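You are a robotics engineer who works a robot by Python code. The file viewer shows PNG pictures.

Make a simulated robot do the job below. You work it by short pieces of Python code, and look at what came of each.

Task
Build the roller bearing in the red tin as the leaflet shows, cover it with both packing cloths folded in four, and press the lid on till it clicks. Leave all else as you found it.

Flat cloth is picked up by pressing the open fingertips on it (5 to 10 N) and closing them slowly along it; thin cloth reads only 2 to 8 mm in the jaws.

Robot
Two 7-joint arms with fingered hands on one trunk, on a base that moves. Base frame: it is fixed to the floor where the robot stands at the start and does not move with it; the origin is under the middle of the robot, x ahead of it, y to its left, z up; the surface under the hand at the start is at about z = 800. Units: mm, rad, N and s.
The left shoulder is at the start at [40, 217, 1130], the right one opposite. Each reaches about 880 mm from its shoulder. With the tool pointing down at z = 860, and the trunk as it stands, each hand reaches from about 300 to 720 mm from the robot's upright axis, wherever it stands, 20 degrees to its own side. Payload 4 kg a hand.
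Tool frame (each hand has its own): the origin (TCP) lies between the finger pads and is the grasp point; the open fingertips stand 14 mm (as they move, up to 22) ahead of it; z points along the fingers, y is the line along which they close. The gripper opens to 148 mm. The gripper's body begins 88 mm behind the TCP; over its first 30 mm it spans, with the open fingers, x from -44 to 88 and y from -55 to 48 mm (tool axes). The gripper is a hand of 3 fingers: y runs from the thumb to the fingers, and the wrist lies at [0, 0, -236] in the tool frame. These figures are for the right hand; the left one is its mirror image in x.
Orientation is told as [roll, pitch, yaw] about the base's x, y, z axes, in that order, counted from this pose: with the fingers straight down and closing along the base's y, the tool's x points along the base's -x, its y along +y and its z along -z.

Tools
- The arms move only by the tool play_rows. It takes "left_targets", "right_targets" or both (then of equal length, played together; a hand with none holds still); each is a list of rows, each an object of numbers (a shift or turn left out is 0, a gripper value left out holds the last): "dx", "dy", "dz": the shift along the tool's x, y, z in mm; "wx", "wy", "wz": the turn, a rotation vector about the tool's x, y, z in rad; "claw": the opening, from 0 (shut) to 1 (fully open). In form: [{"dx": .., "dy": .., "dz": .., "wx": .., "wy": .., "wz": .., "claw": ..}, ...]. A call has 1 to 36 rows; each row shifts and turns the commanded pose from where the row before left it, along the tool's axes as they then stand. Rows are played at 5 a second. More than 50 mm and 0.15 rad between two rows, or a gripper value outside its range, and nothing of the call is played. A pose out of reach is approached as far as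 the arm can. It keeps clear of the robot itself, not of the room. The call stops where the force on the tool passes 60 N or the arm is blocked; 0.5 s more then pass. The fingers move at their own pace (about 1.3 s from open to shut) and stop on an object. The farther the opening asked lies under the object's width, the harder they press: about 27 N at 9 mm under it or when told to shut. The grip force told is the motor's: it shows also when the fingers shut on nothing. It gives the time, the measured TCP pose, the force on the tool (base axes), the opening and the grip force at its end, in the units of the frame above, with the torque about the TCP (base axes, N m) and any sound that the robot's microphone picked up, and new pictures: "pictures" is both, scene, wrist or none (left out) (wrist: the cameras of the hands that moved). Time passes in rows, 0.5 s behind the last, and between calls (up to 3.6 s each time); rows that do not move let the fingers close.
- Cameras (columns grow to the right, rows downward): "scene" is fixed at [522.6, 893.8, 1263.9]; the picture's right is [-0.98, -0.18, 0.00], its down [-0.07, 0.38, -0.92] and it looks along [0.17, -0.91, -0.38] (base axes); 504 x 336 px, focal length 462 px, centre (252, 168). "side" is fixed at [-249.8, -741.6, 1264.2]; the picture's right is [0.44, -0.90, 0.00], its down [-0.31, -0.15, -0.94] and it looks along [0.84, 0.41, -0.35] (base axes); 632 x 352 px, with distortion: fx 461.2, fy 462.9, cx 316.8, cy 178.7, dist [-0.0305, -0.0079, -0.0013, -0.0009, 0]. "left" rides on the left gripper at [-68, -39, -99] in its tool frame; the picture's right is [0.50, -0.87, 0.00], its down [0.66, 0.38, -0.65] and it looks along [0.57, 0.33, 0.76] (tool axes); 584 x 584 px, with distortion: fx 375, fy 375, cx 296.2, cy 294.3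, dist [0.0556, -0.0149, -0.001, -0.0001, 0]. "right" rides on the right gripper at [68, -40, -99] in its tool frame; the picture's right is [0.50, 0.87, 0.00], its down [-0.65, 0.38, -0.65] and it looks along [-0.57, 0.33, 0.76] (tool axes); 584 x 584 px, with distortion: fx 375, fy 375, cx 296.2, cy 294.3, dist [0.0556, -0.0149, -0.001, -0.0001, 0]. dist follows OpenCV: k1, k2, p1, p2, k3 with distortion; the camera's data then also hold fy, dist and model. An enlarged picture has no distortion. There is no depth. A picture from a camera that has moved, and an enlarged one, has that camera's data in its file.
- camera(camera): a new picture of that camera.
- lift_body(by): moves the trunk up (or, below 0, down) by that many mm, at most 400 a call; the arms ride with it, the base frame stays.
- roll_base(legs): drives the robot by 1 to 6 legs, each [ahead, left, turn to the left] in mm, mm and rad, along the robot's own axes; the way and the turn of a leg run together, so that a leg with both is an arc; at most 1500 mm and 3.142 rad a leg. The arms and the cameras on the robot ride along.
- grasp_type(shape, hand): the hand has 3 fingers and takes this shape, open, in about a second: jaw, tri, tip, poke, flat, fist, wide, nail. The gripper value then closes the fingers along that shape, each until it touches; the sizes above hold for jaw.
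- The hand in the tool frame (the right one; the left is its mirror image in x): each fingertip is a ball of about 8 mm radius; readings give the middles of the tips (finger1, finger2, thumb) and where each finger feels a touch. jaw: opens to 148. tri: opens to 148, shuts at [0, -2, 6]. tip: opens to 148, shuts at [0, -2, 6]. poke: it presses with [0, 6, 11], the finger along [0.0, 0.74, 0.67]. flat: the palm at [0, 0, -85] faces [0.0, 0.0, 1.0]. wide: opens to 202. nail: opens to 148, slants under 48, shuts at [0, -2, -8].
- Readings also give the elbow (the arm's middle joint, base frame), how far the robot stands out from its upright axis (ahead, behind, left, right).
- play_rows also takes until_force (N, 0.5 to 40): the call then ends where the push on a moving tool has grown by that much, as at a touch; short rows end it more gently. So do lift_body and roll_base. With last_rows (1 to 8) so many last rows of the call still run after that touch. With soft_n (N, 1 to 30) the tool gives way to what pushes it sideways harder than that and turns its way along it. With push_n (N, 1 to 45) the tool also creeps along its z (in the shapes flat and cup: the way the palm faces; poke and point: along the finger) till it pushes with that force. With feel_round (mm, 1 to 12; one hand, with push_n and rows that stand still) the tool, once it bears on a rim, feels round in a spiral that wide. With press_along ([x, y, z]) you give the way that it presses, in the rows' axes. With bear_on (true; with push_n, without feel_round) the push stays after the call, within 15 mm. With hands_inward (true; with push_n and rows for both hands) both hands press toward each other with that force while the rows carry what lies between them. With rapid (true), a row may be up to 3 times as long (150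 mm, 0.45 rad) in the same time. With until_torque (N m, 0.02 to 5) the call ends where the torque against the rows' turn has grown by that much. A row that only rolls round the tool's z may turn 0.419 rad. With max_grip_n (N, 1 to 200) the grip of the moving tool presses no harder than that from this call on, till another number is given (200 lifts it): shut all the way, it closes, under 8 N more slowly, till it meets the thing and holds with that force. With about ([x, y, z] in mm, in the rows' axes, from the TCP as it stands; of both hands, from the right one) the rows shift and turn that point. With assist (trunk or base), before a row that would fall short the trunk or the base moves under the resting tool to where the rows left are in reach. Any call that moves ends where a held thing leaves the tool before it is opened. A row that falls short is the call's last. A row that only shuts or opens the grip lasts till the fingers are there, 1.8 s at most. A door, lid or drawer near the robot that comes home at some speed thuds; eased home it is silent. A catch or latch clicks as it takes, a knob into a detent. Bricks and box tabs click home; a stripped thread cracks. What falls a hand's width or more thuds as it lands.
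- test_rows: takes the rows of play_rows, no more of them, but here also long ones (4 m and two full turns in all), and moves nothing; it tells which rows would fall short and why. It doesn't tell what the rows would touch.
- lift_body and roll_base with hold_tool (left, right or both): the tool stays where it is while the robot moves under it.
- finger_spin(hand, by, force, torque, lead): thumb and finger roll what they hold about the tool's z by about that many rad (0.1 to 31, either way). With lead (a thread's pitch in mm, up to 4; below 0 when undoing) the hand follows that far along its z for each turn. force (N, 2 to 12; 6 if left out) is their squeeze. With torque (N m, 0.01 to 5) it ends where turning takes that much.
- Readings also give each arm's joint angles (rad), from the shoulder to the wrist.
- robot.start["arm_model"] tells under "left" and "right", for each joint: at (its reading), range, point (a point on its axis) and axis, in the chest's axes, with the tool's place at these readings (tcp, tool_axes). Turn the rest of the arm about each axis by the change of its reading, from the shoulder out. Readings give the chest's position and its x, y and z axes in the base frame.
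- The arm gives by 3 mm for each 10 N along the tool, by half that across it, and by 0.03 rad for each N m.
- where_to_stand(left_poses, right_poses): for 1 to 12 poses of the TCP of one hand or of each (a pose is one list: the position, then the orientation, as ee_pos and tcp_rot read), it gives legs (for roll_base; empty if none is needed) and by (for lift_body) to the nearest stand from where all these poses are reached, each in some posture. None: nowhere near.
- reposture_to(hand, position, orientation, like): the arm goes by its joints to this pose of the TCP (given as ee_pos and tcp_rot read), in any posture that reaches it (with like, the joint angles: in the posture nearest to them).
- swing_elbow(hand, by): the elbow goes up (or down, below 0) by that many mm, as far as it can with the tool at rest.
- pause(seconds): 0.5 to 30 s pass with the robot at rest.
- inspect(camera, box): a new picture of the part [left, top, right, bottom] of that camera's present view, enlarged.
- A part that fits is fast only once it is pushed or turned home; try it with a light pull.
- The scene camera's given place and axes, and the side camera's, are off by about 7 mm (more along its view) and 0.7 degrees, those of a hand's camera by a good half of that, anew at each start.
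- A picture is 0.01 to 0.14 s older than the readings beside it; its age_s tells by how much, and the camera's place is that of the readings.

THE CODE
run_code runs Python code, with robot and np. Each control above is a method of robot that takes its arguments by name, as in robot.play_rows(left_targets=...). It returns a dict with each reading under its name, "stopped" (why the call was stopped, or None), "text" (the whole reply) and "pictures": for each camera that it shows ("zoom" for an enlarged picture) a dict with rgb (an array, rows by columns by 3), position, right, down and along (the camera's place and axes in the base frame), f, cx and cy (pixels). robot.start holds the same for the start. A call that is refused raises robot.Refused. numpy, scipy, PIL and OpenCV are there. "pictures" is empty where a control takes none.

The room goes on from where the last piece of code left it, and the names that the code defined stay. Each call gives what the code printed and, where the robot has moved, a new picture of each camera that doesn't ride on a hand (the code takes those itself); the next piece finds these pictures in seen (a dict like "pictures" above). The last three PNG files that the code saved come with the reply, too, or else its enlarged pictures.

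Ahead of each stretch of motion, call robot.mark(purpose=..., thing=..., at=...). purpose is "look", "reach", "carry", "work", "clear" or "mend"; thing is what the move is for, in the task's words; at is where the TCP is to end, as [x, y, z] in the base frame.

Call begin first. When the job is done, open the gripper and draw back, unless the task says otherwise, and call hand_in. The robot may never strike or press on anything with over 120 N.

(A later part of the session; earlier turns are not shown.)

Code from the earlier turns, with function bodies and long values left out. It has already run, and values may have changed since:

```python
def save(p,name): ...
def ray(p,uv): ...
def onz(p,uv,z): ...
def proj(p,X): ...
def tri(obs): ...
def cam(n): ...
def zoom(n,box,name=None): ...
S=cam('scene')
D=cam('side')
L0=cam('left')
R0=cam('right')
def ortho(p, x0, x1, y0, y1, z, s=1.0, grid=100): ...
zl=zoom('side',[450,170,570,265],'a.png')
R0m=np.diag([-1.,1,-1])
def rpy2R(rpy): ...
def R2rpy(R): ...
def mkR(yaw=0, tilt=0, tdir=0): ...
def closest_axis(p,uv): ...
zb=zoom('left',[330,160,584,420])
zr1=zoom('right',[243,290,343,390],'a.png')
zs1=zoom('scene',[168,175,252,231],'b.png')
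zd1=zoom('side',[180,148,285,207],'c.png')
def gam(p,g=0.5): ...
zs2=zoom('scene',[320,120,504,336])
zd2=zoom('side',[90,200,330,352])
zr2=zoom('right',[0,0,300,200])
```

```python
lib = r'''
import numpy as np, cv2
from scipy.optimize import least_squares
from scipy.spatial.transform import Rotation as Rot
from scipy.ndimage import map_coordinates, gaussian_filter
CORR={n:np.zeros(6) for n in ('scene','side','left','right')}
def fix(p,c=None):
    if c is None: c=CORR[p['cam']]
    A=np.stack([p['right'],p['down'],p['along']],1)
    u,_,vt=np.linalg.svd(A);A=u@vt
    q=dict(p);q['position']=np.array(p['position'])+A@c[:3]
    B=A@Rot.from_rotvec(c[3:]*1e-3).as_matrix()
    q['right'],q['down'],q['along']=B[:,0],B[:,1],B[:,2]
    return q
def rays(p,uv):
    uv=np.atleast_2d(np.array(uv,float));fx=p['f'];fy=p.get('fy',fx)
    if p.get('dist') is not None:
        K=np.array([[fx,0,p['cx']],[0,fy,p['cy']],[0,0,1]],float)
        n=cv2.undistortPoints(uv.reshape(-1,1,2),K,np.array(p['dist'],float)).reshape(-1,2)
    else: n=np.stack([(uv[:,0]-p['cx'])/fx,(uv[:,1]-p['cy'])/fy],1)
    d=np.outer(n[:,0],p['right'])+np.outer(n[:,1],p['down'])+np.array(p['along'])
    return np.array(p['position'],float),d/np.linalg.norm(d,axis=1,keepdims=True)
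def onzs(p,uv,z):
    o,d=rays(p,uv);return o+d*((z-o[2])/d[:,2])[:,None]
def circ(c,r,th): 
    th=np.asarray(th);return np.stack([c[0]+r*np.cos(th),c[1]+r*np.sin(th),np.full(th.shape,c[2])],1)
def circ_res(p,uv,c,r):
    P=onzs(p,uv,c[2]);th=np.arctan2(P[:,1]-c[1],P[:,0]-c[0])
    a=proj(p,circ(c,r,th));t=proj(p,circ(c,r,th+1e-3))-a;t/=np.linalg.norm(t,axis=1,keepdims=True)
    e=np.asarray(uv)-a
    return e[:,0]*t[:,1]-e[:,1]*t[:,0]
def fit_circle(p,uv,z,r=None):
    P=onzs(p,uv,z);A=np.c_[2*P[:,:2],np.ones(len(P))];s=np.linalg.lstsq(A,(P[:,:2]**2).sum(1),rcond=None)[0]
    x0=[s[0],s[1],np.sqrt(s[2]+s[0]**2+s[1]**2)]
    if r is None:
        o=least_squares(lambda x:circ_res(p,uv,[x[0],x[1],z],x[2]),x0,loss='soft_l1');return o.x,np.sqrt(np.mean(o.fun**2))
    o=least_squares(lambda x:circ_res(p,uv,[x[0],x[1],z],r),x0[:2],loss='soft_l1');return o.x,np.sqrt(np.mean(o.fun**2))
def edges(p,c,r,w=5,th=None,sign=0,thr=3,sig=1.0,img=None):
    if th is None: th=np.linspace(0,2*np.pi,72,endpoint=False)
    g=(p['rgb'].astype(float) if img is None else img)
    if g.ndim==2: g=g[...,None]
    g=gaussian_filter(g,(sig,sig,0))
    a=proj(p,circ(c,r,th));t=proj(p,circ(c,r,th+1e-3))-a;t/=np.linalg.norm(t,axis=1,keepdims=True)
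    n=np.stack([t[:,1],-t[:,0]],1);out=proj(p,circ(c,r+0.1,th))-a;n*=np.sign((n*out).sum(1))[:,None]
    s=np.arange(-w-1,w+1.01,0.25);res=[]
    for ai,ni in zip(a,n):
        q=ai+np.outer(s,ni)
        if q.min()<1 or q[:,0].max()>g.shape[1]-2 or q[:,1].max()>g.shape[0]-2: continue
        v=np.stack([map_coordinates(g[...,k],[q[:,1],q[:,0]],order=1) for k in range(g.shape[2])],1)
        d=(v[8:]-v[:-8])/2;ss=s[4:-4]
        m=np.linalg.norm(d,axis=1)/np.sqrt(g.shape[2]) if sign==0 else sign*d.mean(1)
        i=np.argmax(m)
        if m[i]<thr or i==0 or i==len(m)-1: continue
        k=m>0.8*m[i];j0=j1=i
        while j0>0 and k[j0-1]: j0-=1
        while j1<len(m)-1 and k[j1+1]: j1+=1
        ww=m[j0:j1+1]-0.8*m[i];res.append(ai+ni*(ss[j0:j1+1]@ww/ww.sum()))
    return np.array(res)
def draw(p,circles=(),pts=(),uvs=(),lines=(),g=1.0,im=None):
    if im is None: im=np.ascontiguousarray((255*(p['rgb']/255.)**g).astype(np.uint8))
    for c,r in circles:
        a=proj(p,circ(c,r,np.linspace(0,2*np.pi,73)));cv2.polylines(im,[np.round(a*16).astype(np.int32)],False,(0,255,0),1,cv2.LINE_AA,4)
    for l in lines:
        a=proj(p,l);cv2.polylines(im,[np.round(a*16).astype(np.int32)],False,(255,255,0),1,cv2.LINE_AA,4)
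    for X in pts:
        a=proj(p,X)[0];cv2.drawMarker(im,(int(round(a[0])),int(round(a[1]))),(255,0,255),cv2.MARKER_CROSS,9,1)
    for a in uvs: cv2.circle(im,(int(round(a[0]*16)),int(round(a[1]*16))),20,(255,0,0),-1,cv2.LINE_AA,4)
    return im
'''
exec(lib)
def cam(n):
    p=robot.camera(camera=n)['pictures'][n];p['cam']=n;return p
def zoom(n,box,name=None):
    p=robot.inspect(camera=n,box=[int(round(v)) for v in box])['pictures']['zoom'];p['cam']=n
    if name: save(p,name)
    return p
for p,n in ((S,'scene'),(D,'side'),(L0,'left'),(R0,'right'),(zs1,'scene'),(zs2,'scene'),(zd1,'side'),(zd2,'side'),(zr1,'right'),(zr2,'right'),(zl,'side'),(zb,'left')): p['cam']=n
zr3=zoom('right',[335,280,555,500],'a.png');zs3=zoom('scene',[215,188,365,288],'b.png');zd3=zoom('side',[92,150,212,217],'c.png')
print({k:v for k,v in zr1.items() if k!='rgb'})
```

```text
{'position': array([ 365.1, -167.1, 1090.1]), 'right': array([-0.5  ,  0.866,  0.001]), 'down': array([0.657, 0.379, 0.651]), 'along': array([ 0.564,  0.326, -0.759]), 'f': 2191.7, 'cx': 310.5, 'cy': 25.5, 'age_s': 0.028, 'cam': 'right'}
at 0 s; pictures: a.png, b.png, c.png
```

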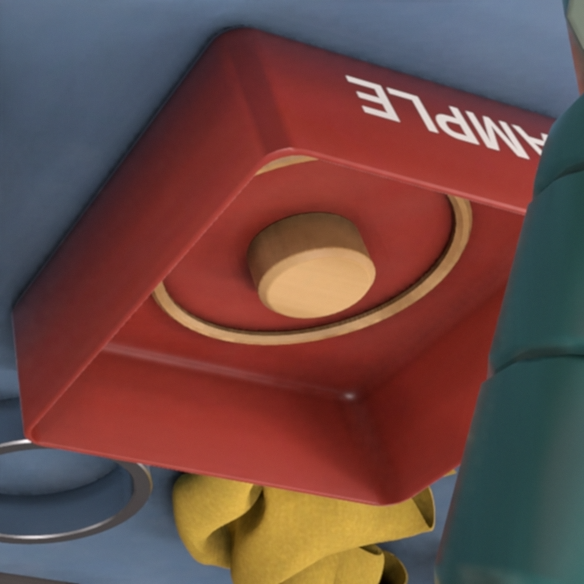

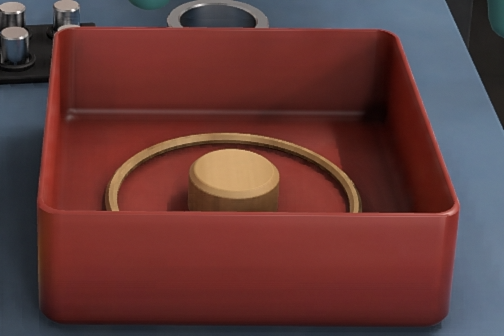

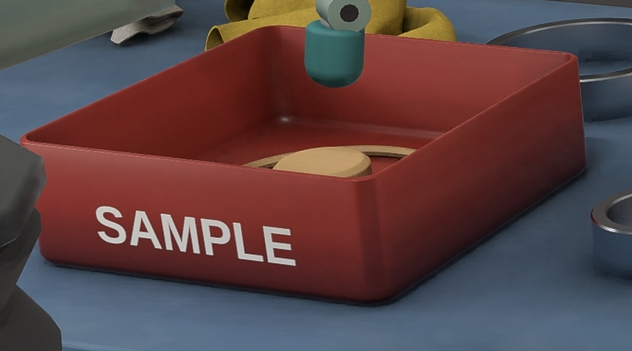

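```python
OBS=[] # (picture, uv, id, sigma px)
def add(i,*pairs,s=2.0):
    for p,uv in pairs: OBS.append((p,np.array(uv,float),i,s))
add('tFR',(zr3,(287,148)),(zs3,(392,32)),(zd3,(368,179)),s=4)
add('tBR',(zr3,(30,440)),(zs3,(59,30)),(zd3,(574,54)),s=4)
add('tBL',(zr3,(392,504)),(zs3,(43,209)),(zd3,(266,27)),s=4)
add('tFL',(zs3,(455,210)),(zd3,(23,139)),(L0,(374,198)),s=3)
add('peg0',(zr3,(320,283)),(zs3,(234,170)),(zd3,(323,160)))
add('E1',(zr3,(364,114)),(zd3,(292,229)));add('E2',(zr3,(346,75)),(zd3,(296,265)))
add('in0',(zr1,(290,311)),(zd1,(226,250)),(zs3,(218,16)),s=3)
for k,(a,b) in enumerate([((401,86),(361,174)),((303,89),(386,148)),((205,93),(409,123)),((107,97),(432,100)),((308,136),(309,143)),((206,140),(335,119)),((104,145),(359,96))]):
    add('r%d'%k,(zs1,a),(zd1,b),s=1.5)
add('gc',(zr2,(155,137)),(zd2,(452,96)),(zs2,(252,76)))
add('pk1',(zr2,(69,60)),(zd2,(468,105)));add('pk2',(zd2,(334,269)),(zs2,(405,71)));add('cr1',(zd2,(319,293)),(zs2,(416,71)))
add('lfBL',(S,(221,179)),(D,(282,185)),(R0,(157,381)),s=1.5)
add('lfTR',(S,(256,45)),(D,(455,104)),s=1.2)
add('rack',(zr1,(341,497)),(zd1,(387,238)),s=3)
KNOWN={}  # id -> (xyz, sigma xyz)
CIRC=[]   # (picture, uvs, id, sigma)
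CP={}     # id -> [x,y,z,r]
PT={}
EXTRA=[]
def BA(verbose=True):
    ids=sorted({o[2] for o in OBS});names=list(CORR);cids=sorted({c[2] for c in CIRC})
    for i in ids:
        if i not in PT:
            ob=[(fix(o[0]),o[1]) for o in OBS if o[2]==i]
            PT[i]=np.array(KNOWN[i][0],float) if i in KNOWN and len(ob)<2 else tri(ob)[0]
    x0=np.r_[np.concatenate([CORR[n] for n in names]),np.concatenate([PT[i] for i in ids]),np.concatenate([CP[i] for i in cids]) if cids else []]
    sig={'scene':[5,5,9,9,9,9],'side':[5,5,9,9,9,9],'left':[3,3,5,6,6,6],'right':[3,3,5,6,6,6]}
    def unpack(x):
        C={n:x[6*k:6*k+6] for k,n in enumerate(names)};P={i:x[24+3*k:27+3*k] for k,i in enumerate(ids)}
        o=24+3*len(ids);Q={i:x[o+4*k:o+4*k+4] for k,i in enumerate(cids)};return C,P,Q
    def f(x):
        C,P,Q=unpack(x);res=[C[n]/sig[n] for n in names];cache={}
        def fx(p):
            if id(p) not in cache: cache[id(p)]=fix(p,C[p['cam']])
            return cache[id(p)]
        for p,uv,i,s in OBS: res.append((proj(fx(p),P[i])[0]-uv)/s)
        for i,(X,s) in KNOWN.items():
            if i in P: res.append((P[i]-X)/s)
        for p,uv,i,s in CIRC: res.append(circ_res(fx(p),uv,Q[i][:3],Q[i][3])/s)
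        for e in EXTRA: res.append(np.atleast_1d(e(C,P,Q)))
        return np.concatenate(res)
    o=least_squares(f,x0,loss='soft_l1',f_scale=1.5)
    C,P,Q=unpack(o.x);CORR.update(C);PT.update(P);CP.update(Q)
    if verbose:
        for n in names: print(n,CORR[n])
        print('rms',np.sqrt(np.mean(o.fun**2)))
    return o
o=BA()
for i in PT: print(i,PT[i].round(1),[np.round(proj(fix(p),PT[i])[0]-uv,1).tolist() for p,uv,j,s in OBS if j==i])
def tips(hand,r):
    R=rpy2R(r[hand+'_tcp_rot']);return np.array(r[hand+'_ee_pos'])+np.array(r[hand+'_fingertips'])@R.T
tl=tips('left',robot.start);tr=tips('right',robot.start)
zs4=zoom('scene',[240,90,420,210]);zd4=zoom('side',[130,100,260,180])
save(draw(fix(zs4),pts=list(tl)+list(tr)),'a.png');save(draw(fix(zd4),pts=list(tl)+list(tr)),'b.png');save(draw(fix(R0),pts=list(tr)),'c.png')
```

```text
scene [ 0.88  -1.371 -0.322  4.272  9.922 -2.425]
side [ 0.358 -0.281 -3.669  2.066 -5.321 -4.699]
left [ 0.342 -0.94  -0.861  1.04   0.418 -0.106]
right [ 1.128  0.196  1.701 -1.352  1.65   1.   ]
rms 4.280510717985651
E1 [502.1 103.5 836.6] [[-0.0, -0.0], [-0.0, -0.0]]
E2 [500.5 101.7 818.9] [[0.7, 0.1], [0.9, 0.3]]
cr1 [ 201.  -332.5  801.5] [[0.3, -0.2], [0.8, 0.6]]
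gc [ 480.8 -261.3  800.8] [[-0.2, 0.3], [-0.5, 0.6], [0.6, -0.2]]
in0 [618.5 -22.7 828.7] [[0.5, 0.1], [1.8, -0.4], [1.2, 0.9]]
lfBL [ 777.7 -121.2  808.4] [[-0.4, -0.6], [0.5, -1.0], [0.4, -0.7]]
lfTR [ 767.3 -567.7 1073.5] [[-0.0, -0.2], [-0.0, 0.2]]
peg0 [587.5 170.7 831.2] [[-0.1, 0.5], [-0.2, -0.6], [-0.4, 1.1]]
pk1 [ 470.4 -287.1  804.3] [[0.4, -0.3], [1.4, -0.9]]
pk2 [ 222.9 -327.7  804.2] [[-0.3, 0.3], [-0.8, -0.7]]
r0 [720.  -20.  830.1] [[0.0, 0.0], [0.0, -0.0]]
r1 [754.9  -9.7 830.4] [[0.2, 0.3], [0.2, -0.4]]
r2 [789.4   0.9 830.7] [[0.1, 0.3], [0.2, -0.3]]
r3 [823.8  10.9 830.7] [[0.1, 0.2], [0.1, -0.2]]
r4 [744.   27.3 830. ] [[-0.1, -0.2], [-0.2, 0.3]]
r5 [778.8  37.4 830. ] [[-0.0, -0.1], [-0.1, 0.1]]
r6 [813.3  47.8 830. ] [[-0.1, -0.2], [-0.2, 0.3]]
rack [699.3  35.2 794.3] [[-2.4, 1.1], [-144.8, 2.6]]
tBL [666.4 283.8 867.4] [[2.7, -2.2], [-0.2, 0.7], [3.7, -2.8]]
tBR [700.3  95.2 868.7] [[1.9, -2.2], [-1.0, -1.1], [1.6, -1.5]]
tFL [475.3 247.8 867. ] [[0.1, 0.2], [-0.3, -0.3], [0.2, -0.6]]
tFR [508.6  59.8 867.8] [[-2.1, -0.7], [-1.0, -0.7], [-4.2, -0.8]]
at 0 s; pictures: a.png, b.png, c.png
```

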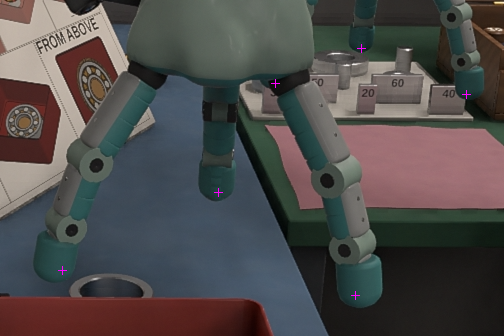

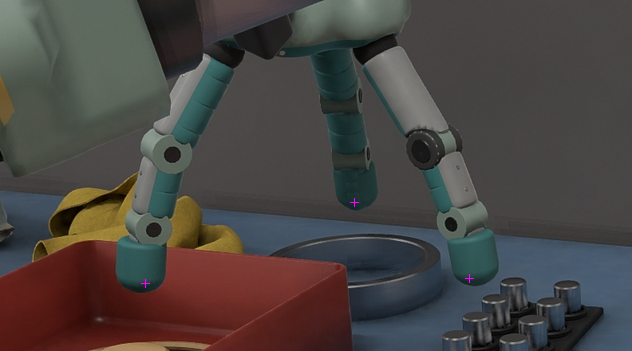

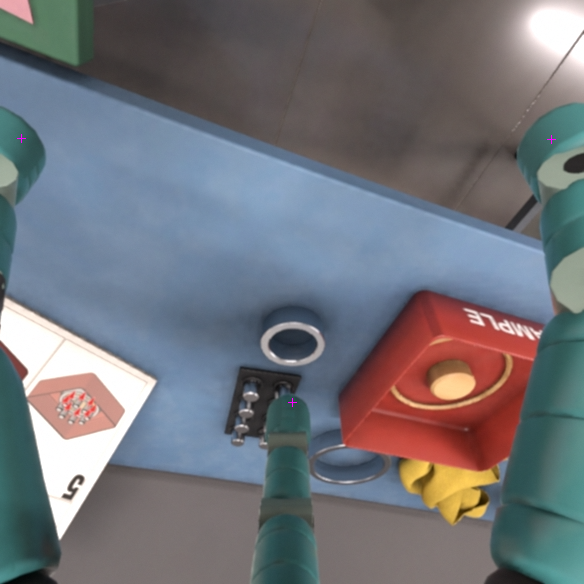

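```python
OBS[:]=[o for o in OBS if o[2]!='rack'];PT.pop('rack')
KNOWN['gc']=(np.array([480,-261,800.]),np.array([100,100,2.]))
o=BA()
for i in PT: print(i,PT[i].round(1))
for p,uvs in ((zr2,[(0,125),(200,195),(583,328)]),(zd2,[(78,37),(440,93)]),(zs2,[(362,335),(270,120)])):
    print(onzs(fix(p),uvs,801))
print('green edge',onzs(fix(zd2),[(452,96),(243,350)],800),onzs(fix(zs2),[(252,76),(458,77)],800))
for uv in [(135,170),(488,208),(135,45),(436,72),(295,111),(299,74),(268,266)]:
    print(uv,onz(fix(zl),uv,800),onz(fix(zl),uv,814),onz(fix(zl),uv,840))
AM=robot.start['arm_model']
def fk(hand,q,full=False):
    m=AM[hand];R=np.eye(3);t=np.zeros(3);pts=[];axs=[]
    for k in range(7):
        a=np.array(m['axis'][k]);a=a/np.linalg.norm(a);p=np.array(m['point'][k])
        pts.append(R@p+t);axs.append(R@a)
        Rk=Rot.from_rotvec(a*(q[k]-m['at'][k])).as_matrix()
        t=R@(p-Rk@p)+t;R=R@Rk
    P=R@np.array(m['tcp'])+t;Rt=R@np.array(m['tool_axes']).T
    return (P,Rt,np.array(pts),np.array(axs)) if full else (P,Rt)
def chest(stand):
    x,y,h,dz=stand;Rz=Rot.from_euler('z',h).as_matrix()
    return np.array([x,y,1128.7+dz])+Rz@np.array([8.5,0,0]),Rz@Rot.from_euler('y',0.0047).as_matrix()
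def ik(hand,stand,P,R,q0=None,w=0.02,it=80):
    c,Rc=chest(stand);Pl=Rc.T@(np.array(P,float)-c);Rl=Rc.T@R
    m=AM[hand];lo,hi=np.array(m['range']).T;lo=lo+0.03;hi=hi-0.03
    q=np.clip(np.array(m['at'] if q0 is None else q0,float),lo,hi)
    for i in range(it):
        p,Rt,pts,axs=fk(hand,q,True)
        e=np.r_[(Pl-p)/300,Rot.from_matrix(Rl@Rt.T).as_rotvec()]
        if np.linalg.norm(e)<1e-4: break
        J=np.r_[np.cross(axs,p-pts).T/300,axs.T]
        act=np.ones(7)
        for _ in range(2):
            Ja=J*act;dq=Ja.T@np.linalg.solve(Ja@Ja.T+w*w*np.eye(6),e)
            bad=((q<=lo+1e-6)&(dq<0))|((q>=hi-1e-6)&(dq>0))
            if not bad.any(): break
            act[bad]=0
        dq*=min(1,0.3/np.abs(dq).max());q=np.clip(q+dq,lo,hi)
    p,Rt,pts,axs=fk(hand,q,True)
    return q,np.linalg.norm(Pl-p),np.linalg.norm(Rot.from_matrix(Rl@Rt.T).as_rotvec()),pts@Rc.T+c
print(ik('right',(-3,0.6,0,0),[433.4,-128.5,989.6],R0m))
```

```text
scene [ 1.538 -1.439 -0.917  4.328  9.27  -0.943]
side [-0.615 -0.04  -5.71   2.244 -3.788 -5.131]
left [ 0.413 -1.03  -0.965  1.14   0.5   -0.106]
right [ 0.728  0.423  2.813 -0.252  3.215  0.837]
rms 0.29551072594553107
E1 [502.  103.2 836.4]
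E2 [500.5 101.4 818.6]
cr1 [ 200.8 -332.4  800.8]
gc [ 481.4 -260.9  800.1]
in0 [618.3 -22.7 828.4]
lfBL [ 777.6 -120.8  807.9]
lfTR [ 767.2 -568.8 1074. ]
peg0 [587.5 170.4 830.9]
pk1 [ 471.2 -286.8  803.3]
pk2 [ 222.8 -327.6  803.5]
r0 [720.3 -20.7 829.9]
r1 [755.2 -10.4 830.3]
r2 [789.7   0.2 830.6]
r3 [824.2  10.2 830.6]
r4 [744.3  26.6 829.9]
r5 [779.1  36.7 830. ]
r6 [813.7  47.1 829.9]
tBL [666.4 283.4 867. ]
tBR [700.2  94.9 868.5]
tFL [475.2 247.6 866.7]
tFR [508.6  59.5 867.5]
[[ 502.837 -305.419  801.   ]
 [ 491.565 -243.645  801.   ]
 [ 465.649 -103.821  801.   ]]
[[ 414.756  156.21   801.   ]
 [ 481.191 -248.728  801.   ]]
[[385.387 349.162 801.   ]
 [456.08  -90.176 801.   ]]
green edge [[ 482.826 -260.893  800.   ]
 [ 135.446 -324.379  800.   ]] [[ 481.734 -261.488  800.   ]
 [ 136.099 -322.108  800.   ]]
(135, 170) [ 803.962 -607.115  800.   ] [ 772.167 -611.208  814.   ] [ 713.119 -618.809  840.   ]
(488, 208) [ 846.52  -814.817  800.   ] [ 813.447 -812.673  814.   ] [ 752.026 -808.691  840.   ]
(135, 45) [1043.636 -564.695  800.   ] [1004.644 -570.061  814.   ] [ 932.23  -580.028  840.   ]
(436, 72) [1087.939 -778.278  800.   ] [1047.617 -777.231  814.   ] [ 972.732 -775.287  840.   ]
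(295, 111) [ 958.357 -690.817  800.   ] [ 921.925 -692.396  814.   ] [ 854.267 -695.329  840.   ]
(299, 74) [1036.276 -686.182  800.   ] [ 997.505 -687.9    814.   ] [ 925.501 -691.092  840.   ]
(268, 266) [ 702.791 -700.519  800.   ] [ 674.034 -701.807  814.   ] [ 620.628 -704.199  840.   ]
(array([ 1.856,  0.589, -1.634,  1.961, -1.931,  1.911,  2.32 ]), np.float64(5.086363991024423e-05), np.float64(1.6882914981489532e-07), array([[  40.204, -146.3  , 1129.437],
       [  40.204, -216.5  , 1129.437],
       [ 127.65 , -277.333, 1155.008],
       [ 348.113, -394.465, 1217.676],
       [ 394.819, -313.395, 1225.297],
       [ 433.463, -128.446, 1225.307],
       [ 433.427, -128.529, 1170.306]]))
at 0 s; pictures: none, as the robot has not moved
```

```python
AL=0.178;U=np.array([np.cos(AL),np.sin(AL),0]);V=np.array([-np.sin(AL),np.cos(AL),0])
def uvw(u,v,z=0): return u*U+v*V+np.array([0,0,z])
def touv(P): return np.array([P[0]*U[0]+P[1]*U[1],P[0]*V[0]+P[1]*V[1]])
for pose in ([0,-880,900],[0,-940,900],[0,-1000,900],[200,-960,900],[200,-1030,900],[400,-930,900],[400,-990,900],[600,-850,900],[750,-750,900],[1000,-200,900],[1080,-200,900],[1150,-200,900],[1220,-200,900]):
    r=robot.where_to_stand(right_poses=[pose+[0,0,0]]);print(pose,r['legs'],r['by'], None if not r['legs'] else touv(r['legs'][0]).round(0))
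```

```text
[0, -880, 900] [[0.0, -150.0, 0.0]] -100.0 [ -27. -148.]
[0, -940, 900] [[0.0, -150.0, 0.0]] -100.0 [ -27. -148.]
[0, -1000, 900] None None None
[200, -960, 900] [[75.0, -150.0, 0.0]] -100.0 [  47. -161.]
[200, -1030, 900] None None None
[400, -930, 900] [[150.0, -150.0, 0.0], [0.0, 0.0, 0.262]] -100.0 [ 121. -174.]
[400, -990, 900] None None None
[600, -850, 900] None None None
[750, -750, 900] None None None
[1000, -200, 900] [[225.0, -75.0, 0.0], [0.0, 0.0, 1.047]] -200.0 [ 208. -114.]
[1080, -200, 900] None None None
[1150, -200, 900] None None None
[1220, -200, 900] None None None
at 0 s; pictures: scene, side
```

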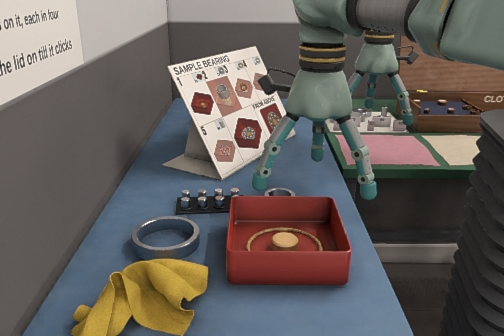

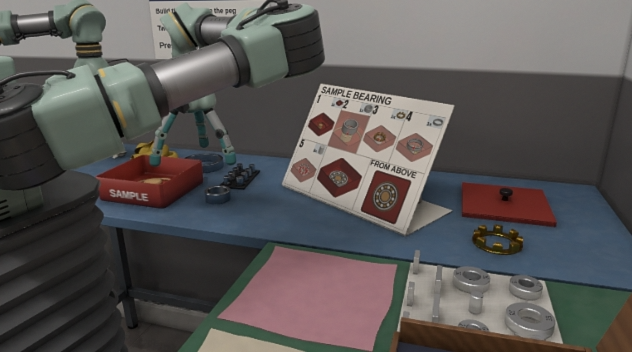

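```python
def stand_uv(u,v,h,dz=0): P=uvw(u,v);return (P[0],P[1],h,dz)
def margin(hand,st,P,R):
    c,Rc=chest(st);sh=c+Rc@np.array(AM[hand]['point'][1]);w=np.array(P)-R[:,2]*236
    return np.linalg.norm(w-sh)
for h in ('left','right'):
    q=np.array(AM[h]['at']);best=0
    for e in np.linspace(0.035,1,30):
        q[3]=e;pts=fk(h,q,True)[2];d=np.linalg.norm(pts[5]-pts[1])
        if d>best: best=d;be=e
    print(h,best,be)
for st in (stand_uv(180,-135,AL),stand_uv(180,-100,AL),stand_uv(180,-135,AL,-60)):
  print(np.round(st,2))
  for name,hand,P,R in [('inner','right',[618,-23,816],R0m),('peg','right',[587,170,820],R0m),('peg','left',[587,170,820],R0m),('cage','right',[695,-700,810],R0m),('outer','left',[808,183,816],R0m),('r3','right',[824,10,830],R0m),('r6','right',[814,47,830],R0m),('r6','left',[814,47,830],R0m),('lid','right',[912,-692,836],mkR(0,0.6,-0.6))]:
    q,e,er,pts=ik(hand,st,P,R);print(name,hand,round(margin(hand,st,P,R)),round(e,1),q.round(2),pts[3].round(0))
```

```text
left 645.861282559099 0.2013793103448276
right 645.8923440850878 0.2013793103448276
[ 201.06 -101.      0.18    0.  ]
inner right 447 0.0 [ 1.49  0.23 -1.73  1.82 -2.21  1.71  2.83] [ 647. -297. 1097.]
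peg right 571 0.0 [ 1.48 -0.32 -1.72  1.17 -2.13  1.72  2.72] [ 587. -107. 1095.]
peg left 392 0.0 [ 1.48  0.78 -1.7   2.05 -2.25  1.72 -0.99] [ 437.  402. 1100.]
cage right 576 0.0 [ 1.68  1.4  -2.03  1.14 -1.84  1.5   1.02] [ 434. -640. 1126.]
outer left 611 0.0 [ 1.49  0.29 -1.7   0.86 -2.04  1.68 -1.7 ] [ 543.  258. 1096.]
r3 right 631 0.0 [ 1.51 -0.09 -1.75  0.62 -1.98  1.71  1.93] [ 626. -184. 1103.]
r6 right 642 0.0 [ 1.5  -0.24 -1.76  0.4  -1.97  1.73  1.86] [ 603. -134. 1098.]
r6 left 616 0.0 [ 1.5   0.05 -1.69  0.8  -2.06  1.73 -1.52] [ 567.  172. 1102.]
lid right 613 0.0 [ 1.5   1.05 -1.89  0.83 -1.99  0.91  1.48] [ 537. -569. 1106.]
[194.86 -66.55   0.18   0.  ]
inner right 431 0.0 [ 1.5   0.33 -1.73  1.89 -2.22  1.7   2.81] [ 640. -298. 1098.]
peg right 546 0.0 [ 1.49 -0.21 -1.71  1.33 -2.15  1.72  2.77] [ 601. -106. 1096.]
peg left 395 0.0 [ 1.47  0.69 -1.69  2.04 -2.25  1.73 -0.92] [ 456.  413. 1097.]
cage right 604 0.0 [ 1.64  1.34 -2.05  0.92 -1.73  1.5   0.85] [ 447. -596. 1123.]
outer left 614 0.0 [ 1.49  0.22 -1.7   0.82 -2.05  1.69 -1.66] [ 546.  268. 1095.]
r3 right 620 0.0 [ 1.52  0.03 -1.75  0.76 -1.99  1.7   1.97] [ 632. -189. 1106.]
r6 right 629 0.0 [ 1.51 -0.08 -1.75  0.65 -1.99  1.71  1.96] [ 621. -151. 1104.]
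r6 left 627 0.0 [ 1.5  -0.06 -1.69  0.67 -2.06  1.73 -1.55] [ 564.  167. 1100.]
lid right 636 0.0 [ 1.44  0.97 -1.83  0.53 -1.77  0.88  1.19] [ 550. -512. 1091.]
[ 201.06 -101.      0.18  -60.  ]
inner right 440 0.0 [ 1.6   0.24 -1.67  1.85 -2.12  1.78  2.81] [ 648. -300. 1077.]
peg right 566 0.0 [ 1.6  -0.31 -1.67  1.2  -2.06  1.79  2.7 ] [ 590. -109. 1078.]
peg left 385 0.0 [ 1.6   0.79 -1.66  2.08 -2.16  1.82 -1.04] [ 436.  404. 1075.]
cage right 571 0.0 [ 1.84  1.43 -1.99  1.17 -2.01  1.73  0.95] [ 423. -645. 1078.]
outer left 606 0.0 [ 1.59  0.31 -1.71  0.9  -2.02  1.78 -1.72] [ 542.  265. 1074.]
r3 right 628 0.0 [ 1.62 -0.07 -1.76  0.67 -1.96  1.8   1.91] [ 629. -189. 1082.]
r6 right 639 0.0 [ 1.61 -0.2  -1.77  0.48 -1.95  1.83  1.85] [ 610. -143. 1077.]
r6 left 613 0.0 [ 1.61  0.06 -1.69  0.84 -2.04  1.82 -1.55] [ 567.  177. 1080.]
lid right 606 0.0 [ 1.65  1.09 -1.9   0.9  -2.06  1.06  1.42] [ 529. -578. 1075.]
at 0 s; pictures: none, as the robot has not moved
```

```python
lib2=r'''
ST=dict(robot.start)
def upd(r):
    for k,v in r.items():
        if k not in ('pictures',): ST[k]=v
    return r
def pose(h): return np.array(ST[h+'_ee_pos'],float),rpy2R(ST[h+'_tcp_rot'])
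def show(r=None,hands=('left','right')):
    r=r or ST
    print('t',r.get('time'),'stopped',r.get('stopped'),'base',r.get('robot x, y, heading'),'chest',r.get('chest position'),[ (k,r[k]) for k in r if 'sound' in k or 'touch' in k or 'heard' in k])
    for h in hands:
        print(' ',h,r[h+'_ee_pos'],r[h+'_tcp_rot'],'F',r[h+'_contact_force'],'T',r[h+'_torque'],'w',r[h+'_grip_width'],'gf',r[h+'_grip_force'],'q',r[h+'_joint angles'],'elb',r[h+'_elbow'])
def dense(P0,Rs,wps,blend):
    Ps=[np.array(P0,float)]+[np.array(w[0],float) for w in wps]
    n=len(Ps);out=[];par=[]
    L=[np.linalg.norm(Ps[i+1]-Ps[i]) for i in range(n-1)]
    bl=[0]+[min(blend if np.isscalar(blend) else blend[i-1],0.5*L[i-1] if i>1 else 0.9*L[i-1],0.5*L[i] if i<n-2 else 0.9*L[i]) for i in range(1,n-1)]+[0]
    for i in range(n-1):
        a=bl[i]/max(L[i],1e-9);b=1-bl[i+1]/max(L[i],1e-9)
        for t in np.linspace(a,b,40): out.append(Ps[i]+t*(Ps[i+1]-Ps[i]));par.append(i+t)
        if i<n-2:
            c=bl[i+1]/max(L[i+1],1e-9);A=Ps[i]+b*(Ps[i+1]-Ps[i]);C=Ps[i+1]+c*(Ps[i+2]-Ps[i+1])
            for t in np.linspace(0,1,30)[1:-1]:
                out.append((1-t)**2*A+2*t*(1-t)*Ps[i+1]+t*t*C);par.append((1-t)**2*(i+b)+2*t*(1-t)*(i+1)+t*t*(i+1+c))
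    return np.array(out),np.array(par)
def plan(h,wps,v=42,w=0.13,blend=50,n=None,acc=14,start=None,vend=0):
    """wps: (P,R or None,claw or None) -> list of (P,R,claw)"""
    P0,Rs=pose(h) if start is None else start[:2]
    Rl=[Rs];cl=[CLAW[h] if start is None or len(start)<3 else start[2]]
    for x in wps:
        Rl.append(Rl[-1] if len(x)<2 or x[1] is None else x[1]);cl.append(cl[-1] if len(x)<3 or x[2] is None else x[2])
    D,par=dense(P0,Rs,wps,blend)
    rv=[Rot.from_matrix(Rl[i].T@Rl[i+1]).as_rotvec() for i in range(len(Rl)-1)]
    ang=np.interp(par,np.arange(len(Rl)),np.r_[0,np.cumsum([np.linalg.norm(x) for x in rv])])
    ds=np.maximum(np.linalg.norm(np.diff(D,axis=0),axis=1),np.diff(ang)*v/w)+1e-6
    s=np.r_[0,np.cumsum(ds)];Ltot=s[-1]
    ss=np.linspace(0,Ltot,400);mid=(ss[1:]+ss[:-1])/2
    vv=np.minimum(v,np.minimum(np.sqrt(2*acc*mid),np.sqrt(2*acc*(Ltot-mid)+vend**2)))
    tt=np.r_[0,np.cumsum(np.diff(ss)/vv)]
    N=max(1,int(np.ceil(tt[-1]))) if n is None else max(n,int(np.ceil(tt[-1])))
    res=[]
    for k in range(1,N+1):
        sk=np.interp(k/N*tt[-1],tt,ss);p=np.interp(sk,s,par);i=min(int(p),len(rv)-1)
        res.append((np.array([np.interp(sk,s,D[:,j]) for j in range(3)]),Rl[i]@Rot.from_rotvec(rv[i]*(p-i)).as_matrix(),float(np.interp(p,np.arange(len(cl)),cl))))
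    return res
def rows(h,seq,start=None):
    P,R=pose(h) if start is None else start[:2];out=[];c0=CLAW[h]
    for Q,Rq,c in seq:
        d=R.T@(Q-P);w=Rot.from_matrix(R.T@Rq).as_rotvec()
        row=dict(dx=float(d[0]),dy=float(d[1]),dz=float(d[2]),wx=float(w[0]),wy=float(w[1]),wz=float(w[2]))
        if c is not None and abs(c-c0)>1e-6: row['claw']=float(np.clip(c,0,1));c0=c
        out.append(row);P,R=Q,Rq
    return out
CLAW={'left':1.0,'right':1.0}
def pad(seqs):
    n=max(len(s) for s in seqs.values())
    return {h:s+[s[-1]]*(n-len(s)) for h,s in seqs.items()}
def test(**seqs):
    seqs=pad(seqs);r=robot.test_rows(**{h+'_targets':rows(h,s)[:36] for h,s in seqs.items()});print(len(next(iter(seqs.values()))),'rows:',r['text']);return r
def play(left=None,right=None,quiet=False,**kw):
    seqs=pad({h:s for h,s in (('left',left),('right',right)) if s})
    rw={h:rows(h,s) for h,s in seqs.items()};n=len(next(iter(rw.values())))
    for i in range(0,n,36):
        r=upd(robot.play_rows(**{h+'_targets':x[i:i+36] for h,x in rw.items()},**kw))
        for h,x in rw.items():
            for row in x[i:i+36]:
                if 'claw' in row: CLAW[h]=row['claw']
        if r['stopped']: break
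    if not quiet: show(r,tuple(seqs))
    return r
def Y(yaw): return mkR(yaw)
def mark(p,t,at): robot.mark(purpose=p,thing=t,at=[float(x) for x in at])
'''
exec(lib2)
def leg_to(x,y,h):
    x0,y0,h0=ST['robot x, y, heading'];th=h-h0;d=Rot.from_euler('z',-(h0+th/2)).apply([x-x0,y-y0,0])/np.sinc(th/2/np.pi)
    return [float(d[0]),float(d[1]),float(th)]
st=stand_uv(176,-98,AL);print(st,leg_to(*st[:3]))
mark('reach','inner ring',[672,302,1005])
r=upd(robot.roll_base(legs=[leg_to(*st[:3])]));print(r['text']);print(touv(r['robot x, y, heading']))
L1=cam('left');R1=cam('right');save(L1,'a.png');save(R1,'b.png')
```

```text
(np.float64(190.5711918563937), np.float64(-65.28874967736459), 0.178, 0) [187.2399650857222, -82.85015036688195, 0.179]
time: 2.6
left_ee_pos: [669.7, 298.8, 1006.1]
left_tcp_rot: [-0.003, 0.001, 0.179]
left_contact_force: [0.2, 0.0, -0.7]
left_torque: [-0.03, 0.02, -0.02]
left_grip_width: 147.7
left_grip_force: 0.2
left_shape: jaw
left_fingertips: [[-71.0, 40.4, 6.0], [70.4, 41.5, 6.7], [0.4, -81.6, 6.0]]
left_joint angles: [1.883, 0.763, -1.707, 1.539, -2.032, 2.035, -1.482]
left_elbow: [418.4, 430.4, 1214.6]
right_ee_pos: [640.9, -116.8, 991.6]
right_tcp_rot: [0.0, 0.002, 0.178]
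right_contact_force: [-0.2, 0.2, 0.5]
right_torque: [-0.01, -0.04, -0.01]
right_grip_width: 147.9
right_grip_force: 0.1
right_shape: jaw
right_fingertips: [[71.0, 40.4, 6.2], [-71.0, 41.4, 5.6], [0.4, -82.2, 5.9]]
right_joint angles: [1.864, 0.597, -1.627, 1.979, -1.925, 1.916, 2.328]
right_elbow: [602.0, -397.4, 1219.2]
trunk travel left (down, up): [-300.0, 206.0]
robot x, y, heading: [192.1, -68.0, 0.179]
stands out: [630.0, 276.0, 520.0, 459.0]
chest position: [196.6, -65.3, 1129.0]
chest axes: [[0.9842, 0.1768, -0.0042], [-0.1768, 0.9842, -0.0006], [0.004, 0.0013, 1.0]]
[ 177.025 -100.939]
at 3 s; pictures: scene, side, a.png, b.png
```

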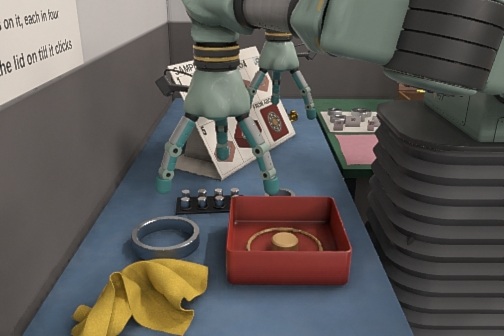

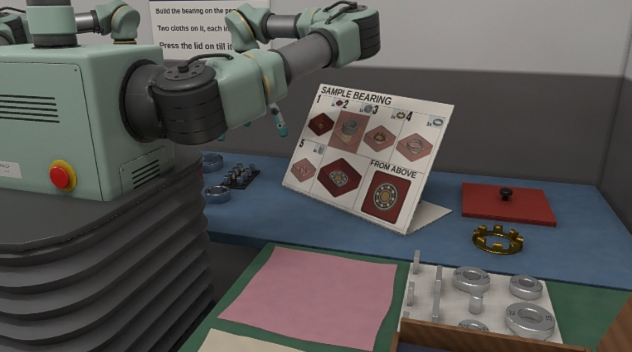

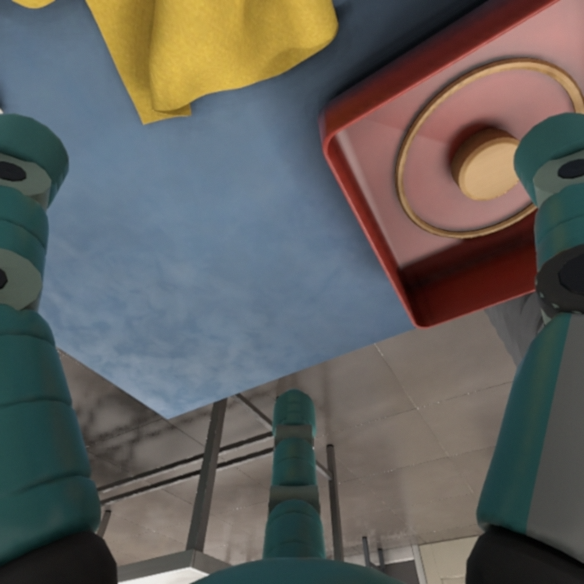

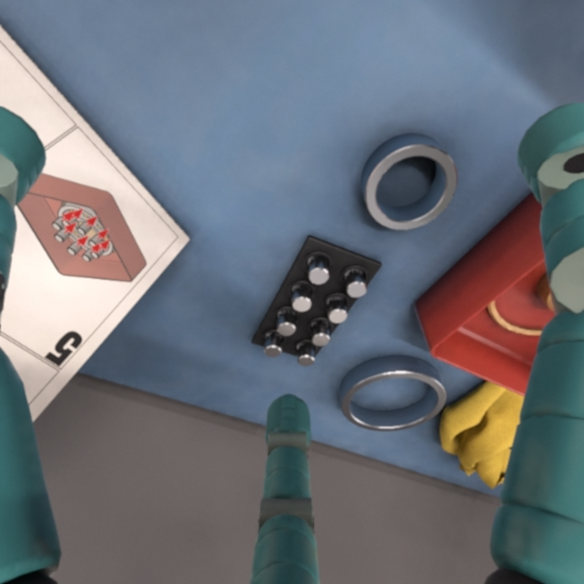

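```python
def cam_in_tool(p,P,R):
    A=np.stack([p['right'],p['down'],p['along']],1);return R.T@(p['position']-P),R.T@A
for p,h,r in ((R0,'right',robot.start),(R1,'right',ST),(L0,'left',robot.start),(L1,'left',ST)):
    a,b=cam_in_tool(p,np.array(r[h+'_ee_pos']),rpy2R(r[h+'_tcp_rot']));print(h,a,b.T.ravel().round(4))
zr4=zoom('right',[350,122,470,242]);zr5=zoom('right',[245,230,390,375]);zl1=zoom('left',[385,45,584,244]);zr6=zoom('right',[332,335,456,459])
save(draw(fix(zr4),pts=[PT['in0']]),'a.png');save(draw(fix(zr5),pts=[PT['r%d'%k] for k in range(7)]),'b.png');save(draw(fix(zl1),pts=[PT['peg0']]),'c.png')
```

```text
right [  68.4    -38.6   -100.432] [ 0.5    0.866  0.    -0.657  0.379 -0.652 -0.565  0.326  0.758]
right [ 68.679 -41.226 -98.763] [ 0.501  0.866  0.    -0.655  0.379 -0.654 -0.566  0.327  0.756]
left [ -67.099  -41.9   -100.334] [ 0.5   -0.866 -0.003  0.654  0.38  -0.653  0.567  0.325  0.757]
left [-67.436 -38.736 -99.052] [ 0.5   -0.866  0.002  0.655  0.378 -0.654  0.566  0.329  0.756]
at 3 s; pictures: a.png, b.png, c.png
```

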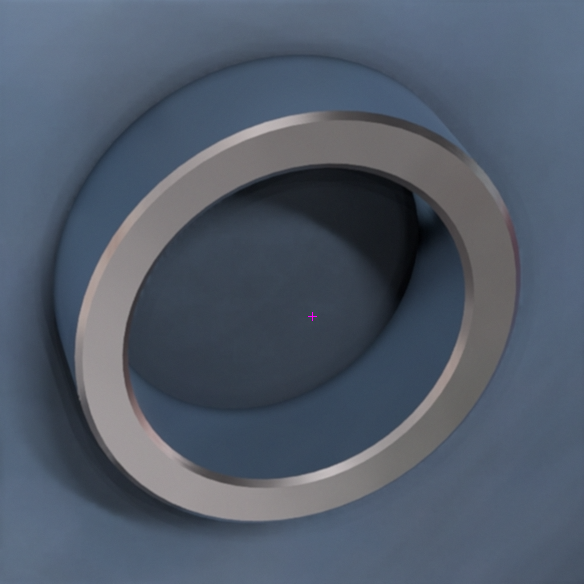

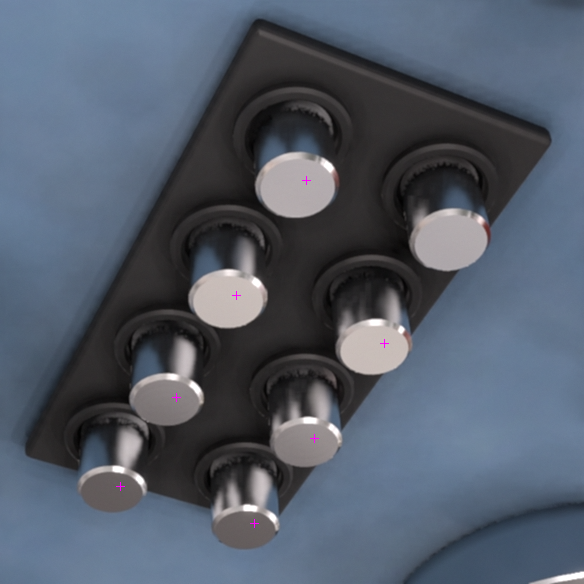

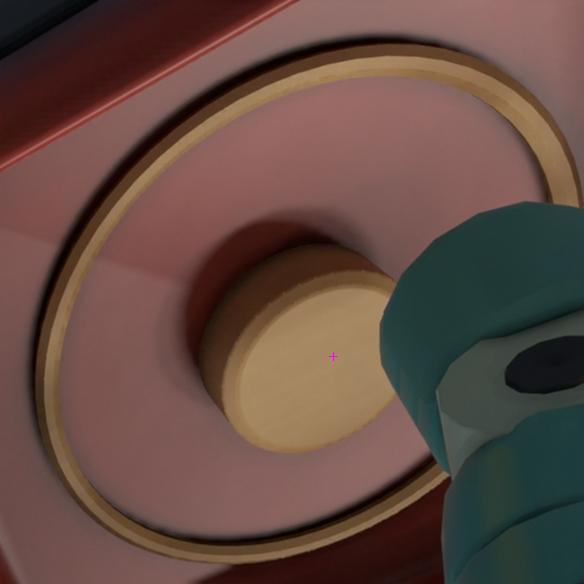

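```python
lib3=r'''
GRP={}
def gkey(p): return (p['cam'],)+tuple(np.round(p['position'],1)) if p['cam'] in ('left','right') else None
def fixg(p):
    return fix(p,CORR[p['cam']]+GRP.get(gkey(p),0))
def BA(verbose=True):
    ids=sorted({o[2] for o in OBS});names=list(CORR);cids=sorted({c[2] for c in CIRC})
    gs=sorted({gkey(o[0]) for o in OBS+CIRC}-{None})
    for i in ids:
        if i not in PT:
            ob=[(fix(o[0]),o[1]) for o in OBS if o[2]==i]
            PT[i]=np.array(KNOWN[i][0],float) if i in KNOWN and len(ob)<2 else tri(ob)[0]
    x0=np.concatenate([CORR[n] for n in names]+[PT[i] for i in ids]+[CP[i] for i in cids]+[GRP.get(g,np.zeros(6)) for g in gs])
    sig={'scene':[5,5,9,9,9,9],'side':[5,5,9,9,9,9],'left':[3,3,5,6,6,6],'right':[3,3,5,6,6,6]}
    def unpack(x):
        C={n:x[6*k:6*k+6] for k,n in enumerate(names)};P={i:x[24+3*k:27+3*k] for k,i in enumerate(ids)}
        o=24+3*len(ids);Q={i:x[o+4*k:o+4*k+4] for k,i in enumerate(cids)};o+=4*len(cids)
        return C,P,Q,{g:x[o+6*k:o+6*k+6] for k,g in enumerate(gs)}
    memo={};fm={}
    def f(x):
        C,P,Q,G=unpack(x);res=[C[n]/sig[n] for n in names]+[G[g]/np.array([.8,.8,.8,1.2,1.2,1.2]) for g in gs];cc={}
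        def cv(p):
            if id(p) not in cc: cc[id(p)]=C[p['cam']]+G.get(gkey(p),0)
            return cc[id(p)]
        def fx(p):
            k=(id(p),cv(p).tobytes())
            if k not in fm: fm[k]=fix(p,cv(p))
            return fm[k]
        for n,(p,uv,i,s) in enumerate(OBS):
            k=(n,cv(p).tobytes(),P[i].tobytes())
            if k not in memo: memo[k]=(proj(fx(p),P[i])[0]-uv)/s
            res.append(memo[k])
        for i,(X,s) in KNOWN.items():
            if i in P: res.append((P[i]-X)/s)
        for n,(p,uv,i,s) in enumerate(CIRC):
            k=(-n-1,cv(p).tobytes(),Q[i].tobytes())
            if k not in memo: memo[k]=circ_res(fx(p),uv,Q[i][:3],Q[i][3])/s
            res.append(memo[k])
        for e in EXTRA: res.append(np.atleast_1d(e(C,P,Q)))
        return np.concatenate(res)
    o=least_squares(f,x0,loss='soft_l1',f_scale=1.5,max_nfev=30)
    C,P,Q,G=unpack(o.x);CORR.update(C);PT.update(P);CP.update(Q);GRP.update(G)
    if verbose:
        for n in names: print(n,CORR[n])
        print('rms',np.sqrt(np.mean(o.fun**2)))
    return o
def refine(p,uv0,z,w=4,r=None,th=None,**kw):
    q=fixg(p);x,_=fit_circle(q,np.array(uv0,float),z,r);rr=x[2] if r is None else r
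    for ww in (w,max(2,w-2)):
        e=edges(q,[x[0],x[1],z],rr,w=ww,th=th,**kw);x,rms=fit_circle(q,e,z,r);rr=x[2] if r is None else r
        k=np.abs(circ_res(q,e,[x[0],x[1],z],rr))<1.0;e=e[k];x,rms=fit_circle(q,e,z,r);rr=x[2] if r is None else r
    return np.array([x[0],x[1],z,rr]),e,rms
'''
exec(lib3)
for i,uv in zip(['r0','r1','r2','r3','r7','r4','r5','r6'],[(297,189),(228,302),(167,402),(112,492),(450,243),(374,350),(306,445),(246,530)]): add(i,(zr5,uv),s=1.5)
add('r7',(zd1,(282,168)),s=1.5)
add('rack',(zr1,(341,497)),(zr5,(551,135)),s=3);add('rack2',(zd1,(387,238)),(zr5,(259,21)),s=3)
add('lfBL',(R1,(189,239)),s=1.5);add('tFL',(L1,(421,327)),s=2);add('tBL',(L1,(325,140)),s=2)
a,e1,rms=refine(zr4,[(330,165),(473,290),(260,488),(123,360),(430,415),(180,228)],828.4,w=4);print(a,len(e1),rms)
b,e2,rms=refine(zr1,[(295,224),(438,320),(290,421),(144,322)],828.4,w=4);print(b,len(e2),rms)
CIRC.append((zr4,e1,'in_i',2.0));CIRC.append((zr1,e2,'in_i',2.0));CP['in_i']=a
EXTRA.append(lambda C,P,Q:(P['in0']-Q['in_i'][:3])/0.3)
c,e3,rms=refine(zl1,[(330,288),(240,390),(290,450),(380,290),(350,440),(270,320)],831,w=4,thr=1);print(c,len(e3),rms)
save(draw(fix(zr4),circles=[(a[:3],a[3])],uvs=e1),'a.png');save(draw(fix(zl1),circles=[(c[:3],c[3])],uvs=e3),'b.png')
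o=BA();print(CP);print({k:v.round(1) for k,v in PT.items()});print(GRP)
```

```text
[621.778 -22.032 828.4    26.037] 67 0.2236559458499837
[621.782 -20.626 828.4    26.088] 63 0.3268988039342313
[584.057 172.305 831.     20.968] 41 0.44800944162010714
scene [ 1.426 -1.699 -1.591  4.074  8.644  0.156]
side [-1.87   0.162 -6.625  2.476 -2.177 -5.222]
left [-0.554 -1.915 -4.394  1.722  0.194 -0.575]
right [0.594 0.137 2.639 2.185 4.724 3.33 ]
rms 0.3696734551240292
{'in_i': array([620.03 , -22.159, 829.02 ,  25.939])}
{'E1': array([501.4, 101.8, 837. ]), 'E2': array([499.8, 100.1, 819.2]), 'cr1': array([ 201.2, -331.7,  800. ]), 'gc': array([ 480.4, -261.5,  800. ]), 'in0': array([619.9, -22.3, 828.8]), 'lfBL': array([ 776.5, -122.1,  806.7]), 'lfTR': array([ 767.9, -569.4, 1074.1]), 'peg0': array([587.9, 170.1, 830.4]), 'pk1': array([ 470.1, -287.2,  803.5]), 'pk2': array([ 223.2, -327. ,  802.8]), 'r0': array([721.3, -20.6, 829.9]), 'r1': array([756. , -10.5, 830.2]), 'r2': array([790.5,  -0.3, 830.3]), 'r3': array([825.2,   9.8, 830.4]), 'r4': array([745.4,  26.4, 829.8]), 'r5': array([780.2,  36.5, 829.9]), 'r6': array([814.8,  46.8, 829.9]), 'tBL': array([666. , 282.3, 867. ]), 'tBR': array([700.7,  94.3, 867.9]), 'tFL': array([476.1, 247.7, 866.2]), 'tFR': array([508.7,  59.2, 867.2]), 'r7': array([710.8,  16.1, 829.9]), 'rack': array([685.9,  28. , 803.8]), 'rack2': array([704.9, -45.3, 808. ])}
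{('left', np.float64(604.4), np.float64(236.4), np.float64(1105.6)): array([ 0.006,  0.074,  0.018, -0.046,  0.001,  0.01 ]), ('left', np.float64(743.0), np.float64(273.0), np.float64(1105.2)): array([-0.045, -0.202, -0.115,  0.114,  0.006, -0.033]), ('right', np.float64(365.1), np.float64(-167.1), np.float64(1090.1)): array([-0.683,  0.113, -0.049, -0.172, -0.2  ,  0.189]), ('right', np.float64(580.8), np.float64(-169.5), np.float64(1090.5)): array([ 0.749, -0.103,  0.113,  0.259,  0.374, -0.063])}
at 3 s; pictures: a.png, b.png
```

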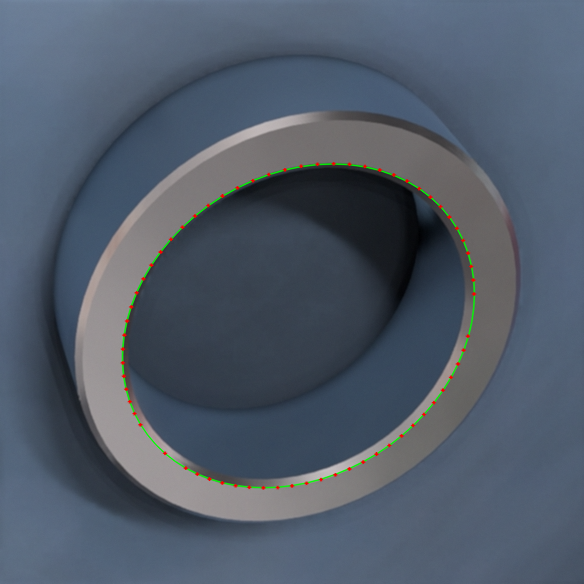

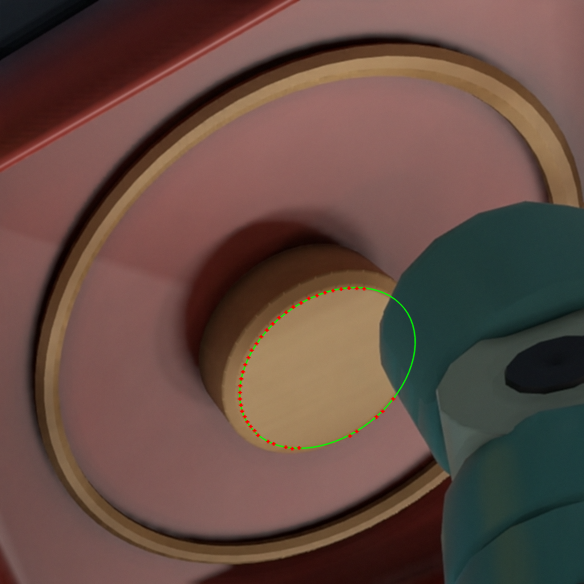

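```python
CIRC.append((zl1,e3,'peg',2.0));CP['peg']=c
EXTRA.append(lambda C,P,Q:(P['peg0']-Q['peg'][:3])/0.3)
o=BA(False);print(CP)
q=fixg(zr4);ci=CP['in_i']
print('in outer top',refine(zr4,[(335,121),(512,270),(270,519),(82,370)],ci[2],w=3)[0])
print('in silhouette',fit_circle(q,np.array([(335,111),(230,137),(130,230),(80,340),(470,162),(515,240)]),ci[2]-1))
for z in (803,805,807): print(z,'bottom',fit_circle(q,np.array([(300,55),(200,80),(100,175),(56,290),(400,88)]),z+1),fit_circle(q,np.array([(230,409),(160,396),(330,377),(400,297),(417,230)]),z))
q=fixg(zl1);cp=CP['peg']
for z in (806,808,810): print(z,'pegbase',fit_circle(q,np.array([(310,243),(250,265),(210,315),(200,355),(360,255)]),z))
print('pegchamfer',fit_circle(q,np.array([(345,270),(280,290),(235,340),(221,385),(240,435),(385,278)]),cp[2]-3))
for z in (810,812,814): print(z,'loc top',fit_circle(q,np.array([(400,56),(250,97),(120,215),(45,380),(110,520),(240,561),(540,105),(574,180)]),z))
for z in (806,808): print(z,'loc in bottom',fit_circle(q,np.array([(240,538),(150,523),(350,512),(430,462),(545,200),(500,110)]),z))
q=fixg(zr5)
print('roller',refine(zr5,[(297,162),(333,189),(297,216),(261,189)],830,w=3)[0],fit_circle(q,np.array([(297,153),(339,183),(255,186),(270,162),(325,161)]),829))
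zs5=zoom('scene',[124,208,208,264],'b.png');save(zr6,'a.png')
zs6=zoom('scene',[250,80,334,136],'c.png')
```

```text
{'in_i': array([619.875, -22.196, 828.677,  25.93 ]), 'peg': array([587.51 , 170.057, 830.219,  21.234])}
in outer top [619.897 -22.228 828.677  31.957]
in silhouette (array([619.44 , -22.413,  32.319]), np.float64(3.0706204752211534))
803 bottom (array([619.796, -22.561,  32.221]), np.float64(3.5115921562689967)) (array([620.42 , -23.061,  25.85 ]), np.float64(0.3904630245768302))
805 bottom (array([619.524, -23.58 ,  31.994]), np.float64(3.51159233826848)) (array([620.144, -24.072,  25.668]), np.float64(0.3904630251813484))
807 bottom (array([619.252, -24.599,  31.767]), np.float64(3.5115922812368647)) (array([619.869, -25.084,  25.487]), np.float64(0.3904630235419766))
806 pegbase (array([588.476, 170.315,  23.456]), np.float64(0.6337241642493963))
808 pegbase (array([589.534, 170.981,  23.301]), np.float64(0.6337241390094928))
810 pegbase (array([590.592, 171.647,  23.146]), np.float64(0.6337241928427704))
pegchamfer (array([588.312, 171.081,  23.938]), np.float64(0.8844476557106331))
810 loc top (array([585.331, 167.648,  67.978]), np.float64(3.4995612971283037))
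812 loc top (array([586.425, 168.341,  67.523]), np.float64(3.499561320008715))
814 loc top (array([587.518, 169.035,  67.069]), np.float64(3.4995613450283214))
806 loc in bottom (array([586.606, 168.815,  63.436]), np.float64(2.010887117065903))
808 loc in bottom (array([587.676, 169.491,  63.017]), np.float64(2.0108872048193978))
roller [720.934 -20.845 830.      8.084] (array([721.202, -20.569,   9.102]), np.float64(0.15653060727953688))
at 3 s; pictures: b.png, a.png, c.png
```

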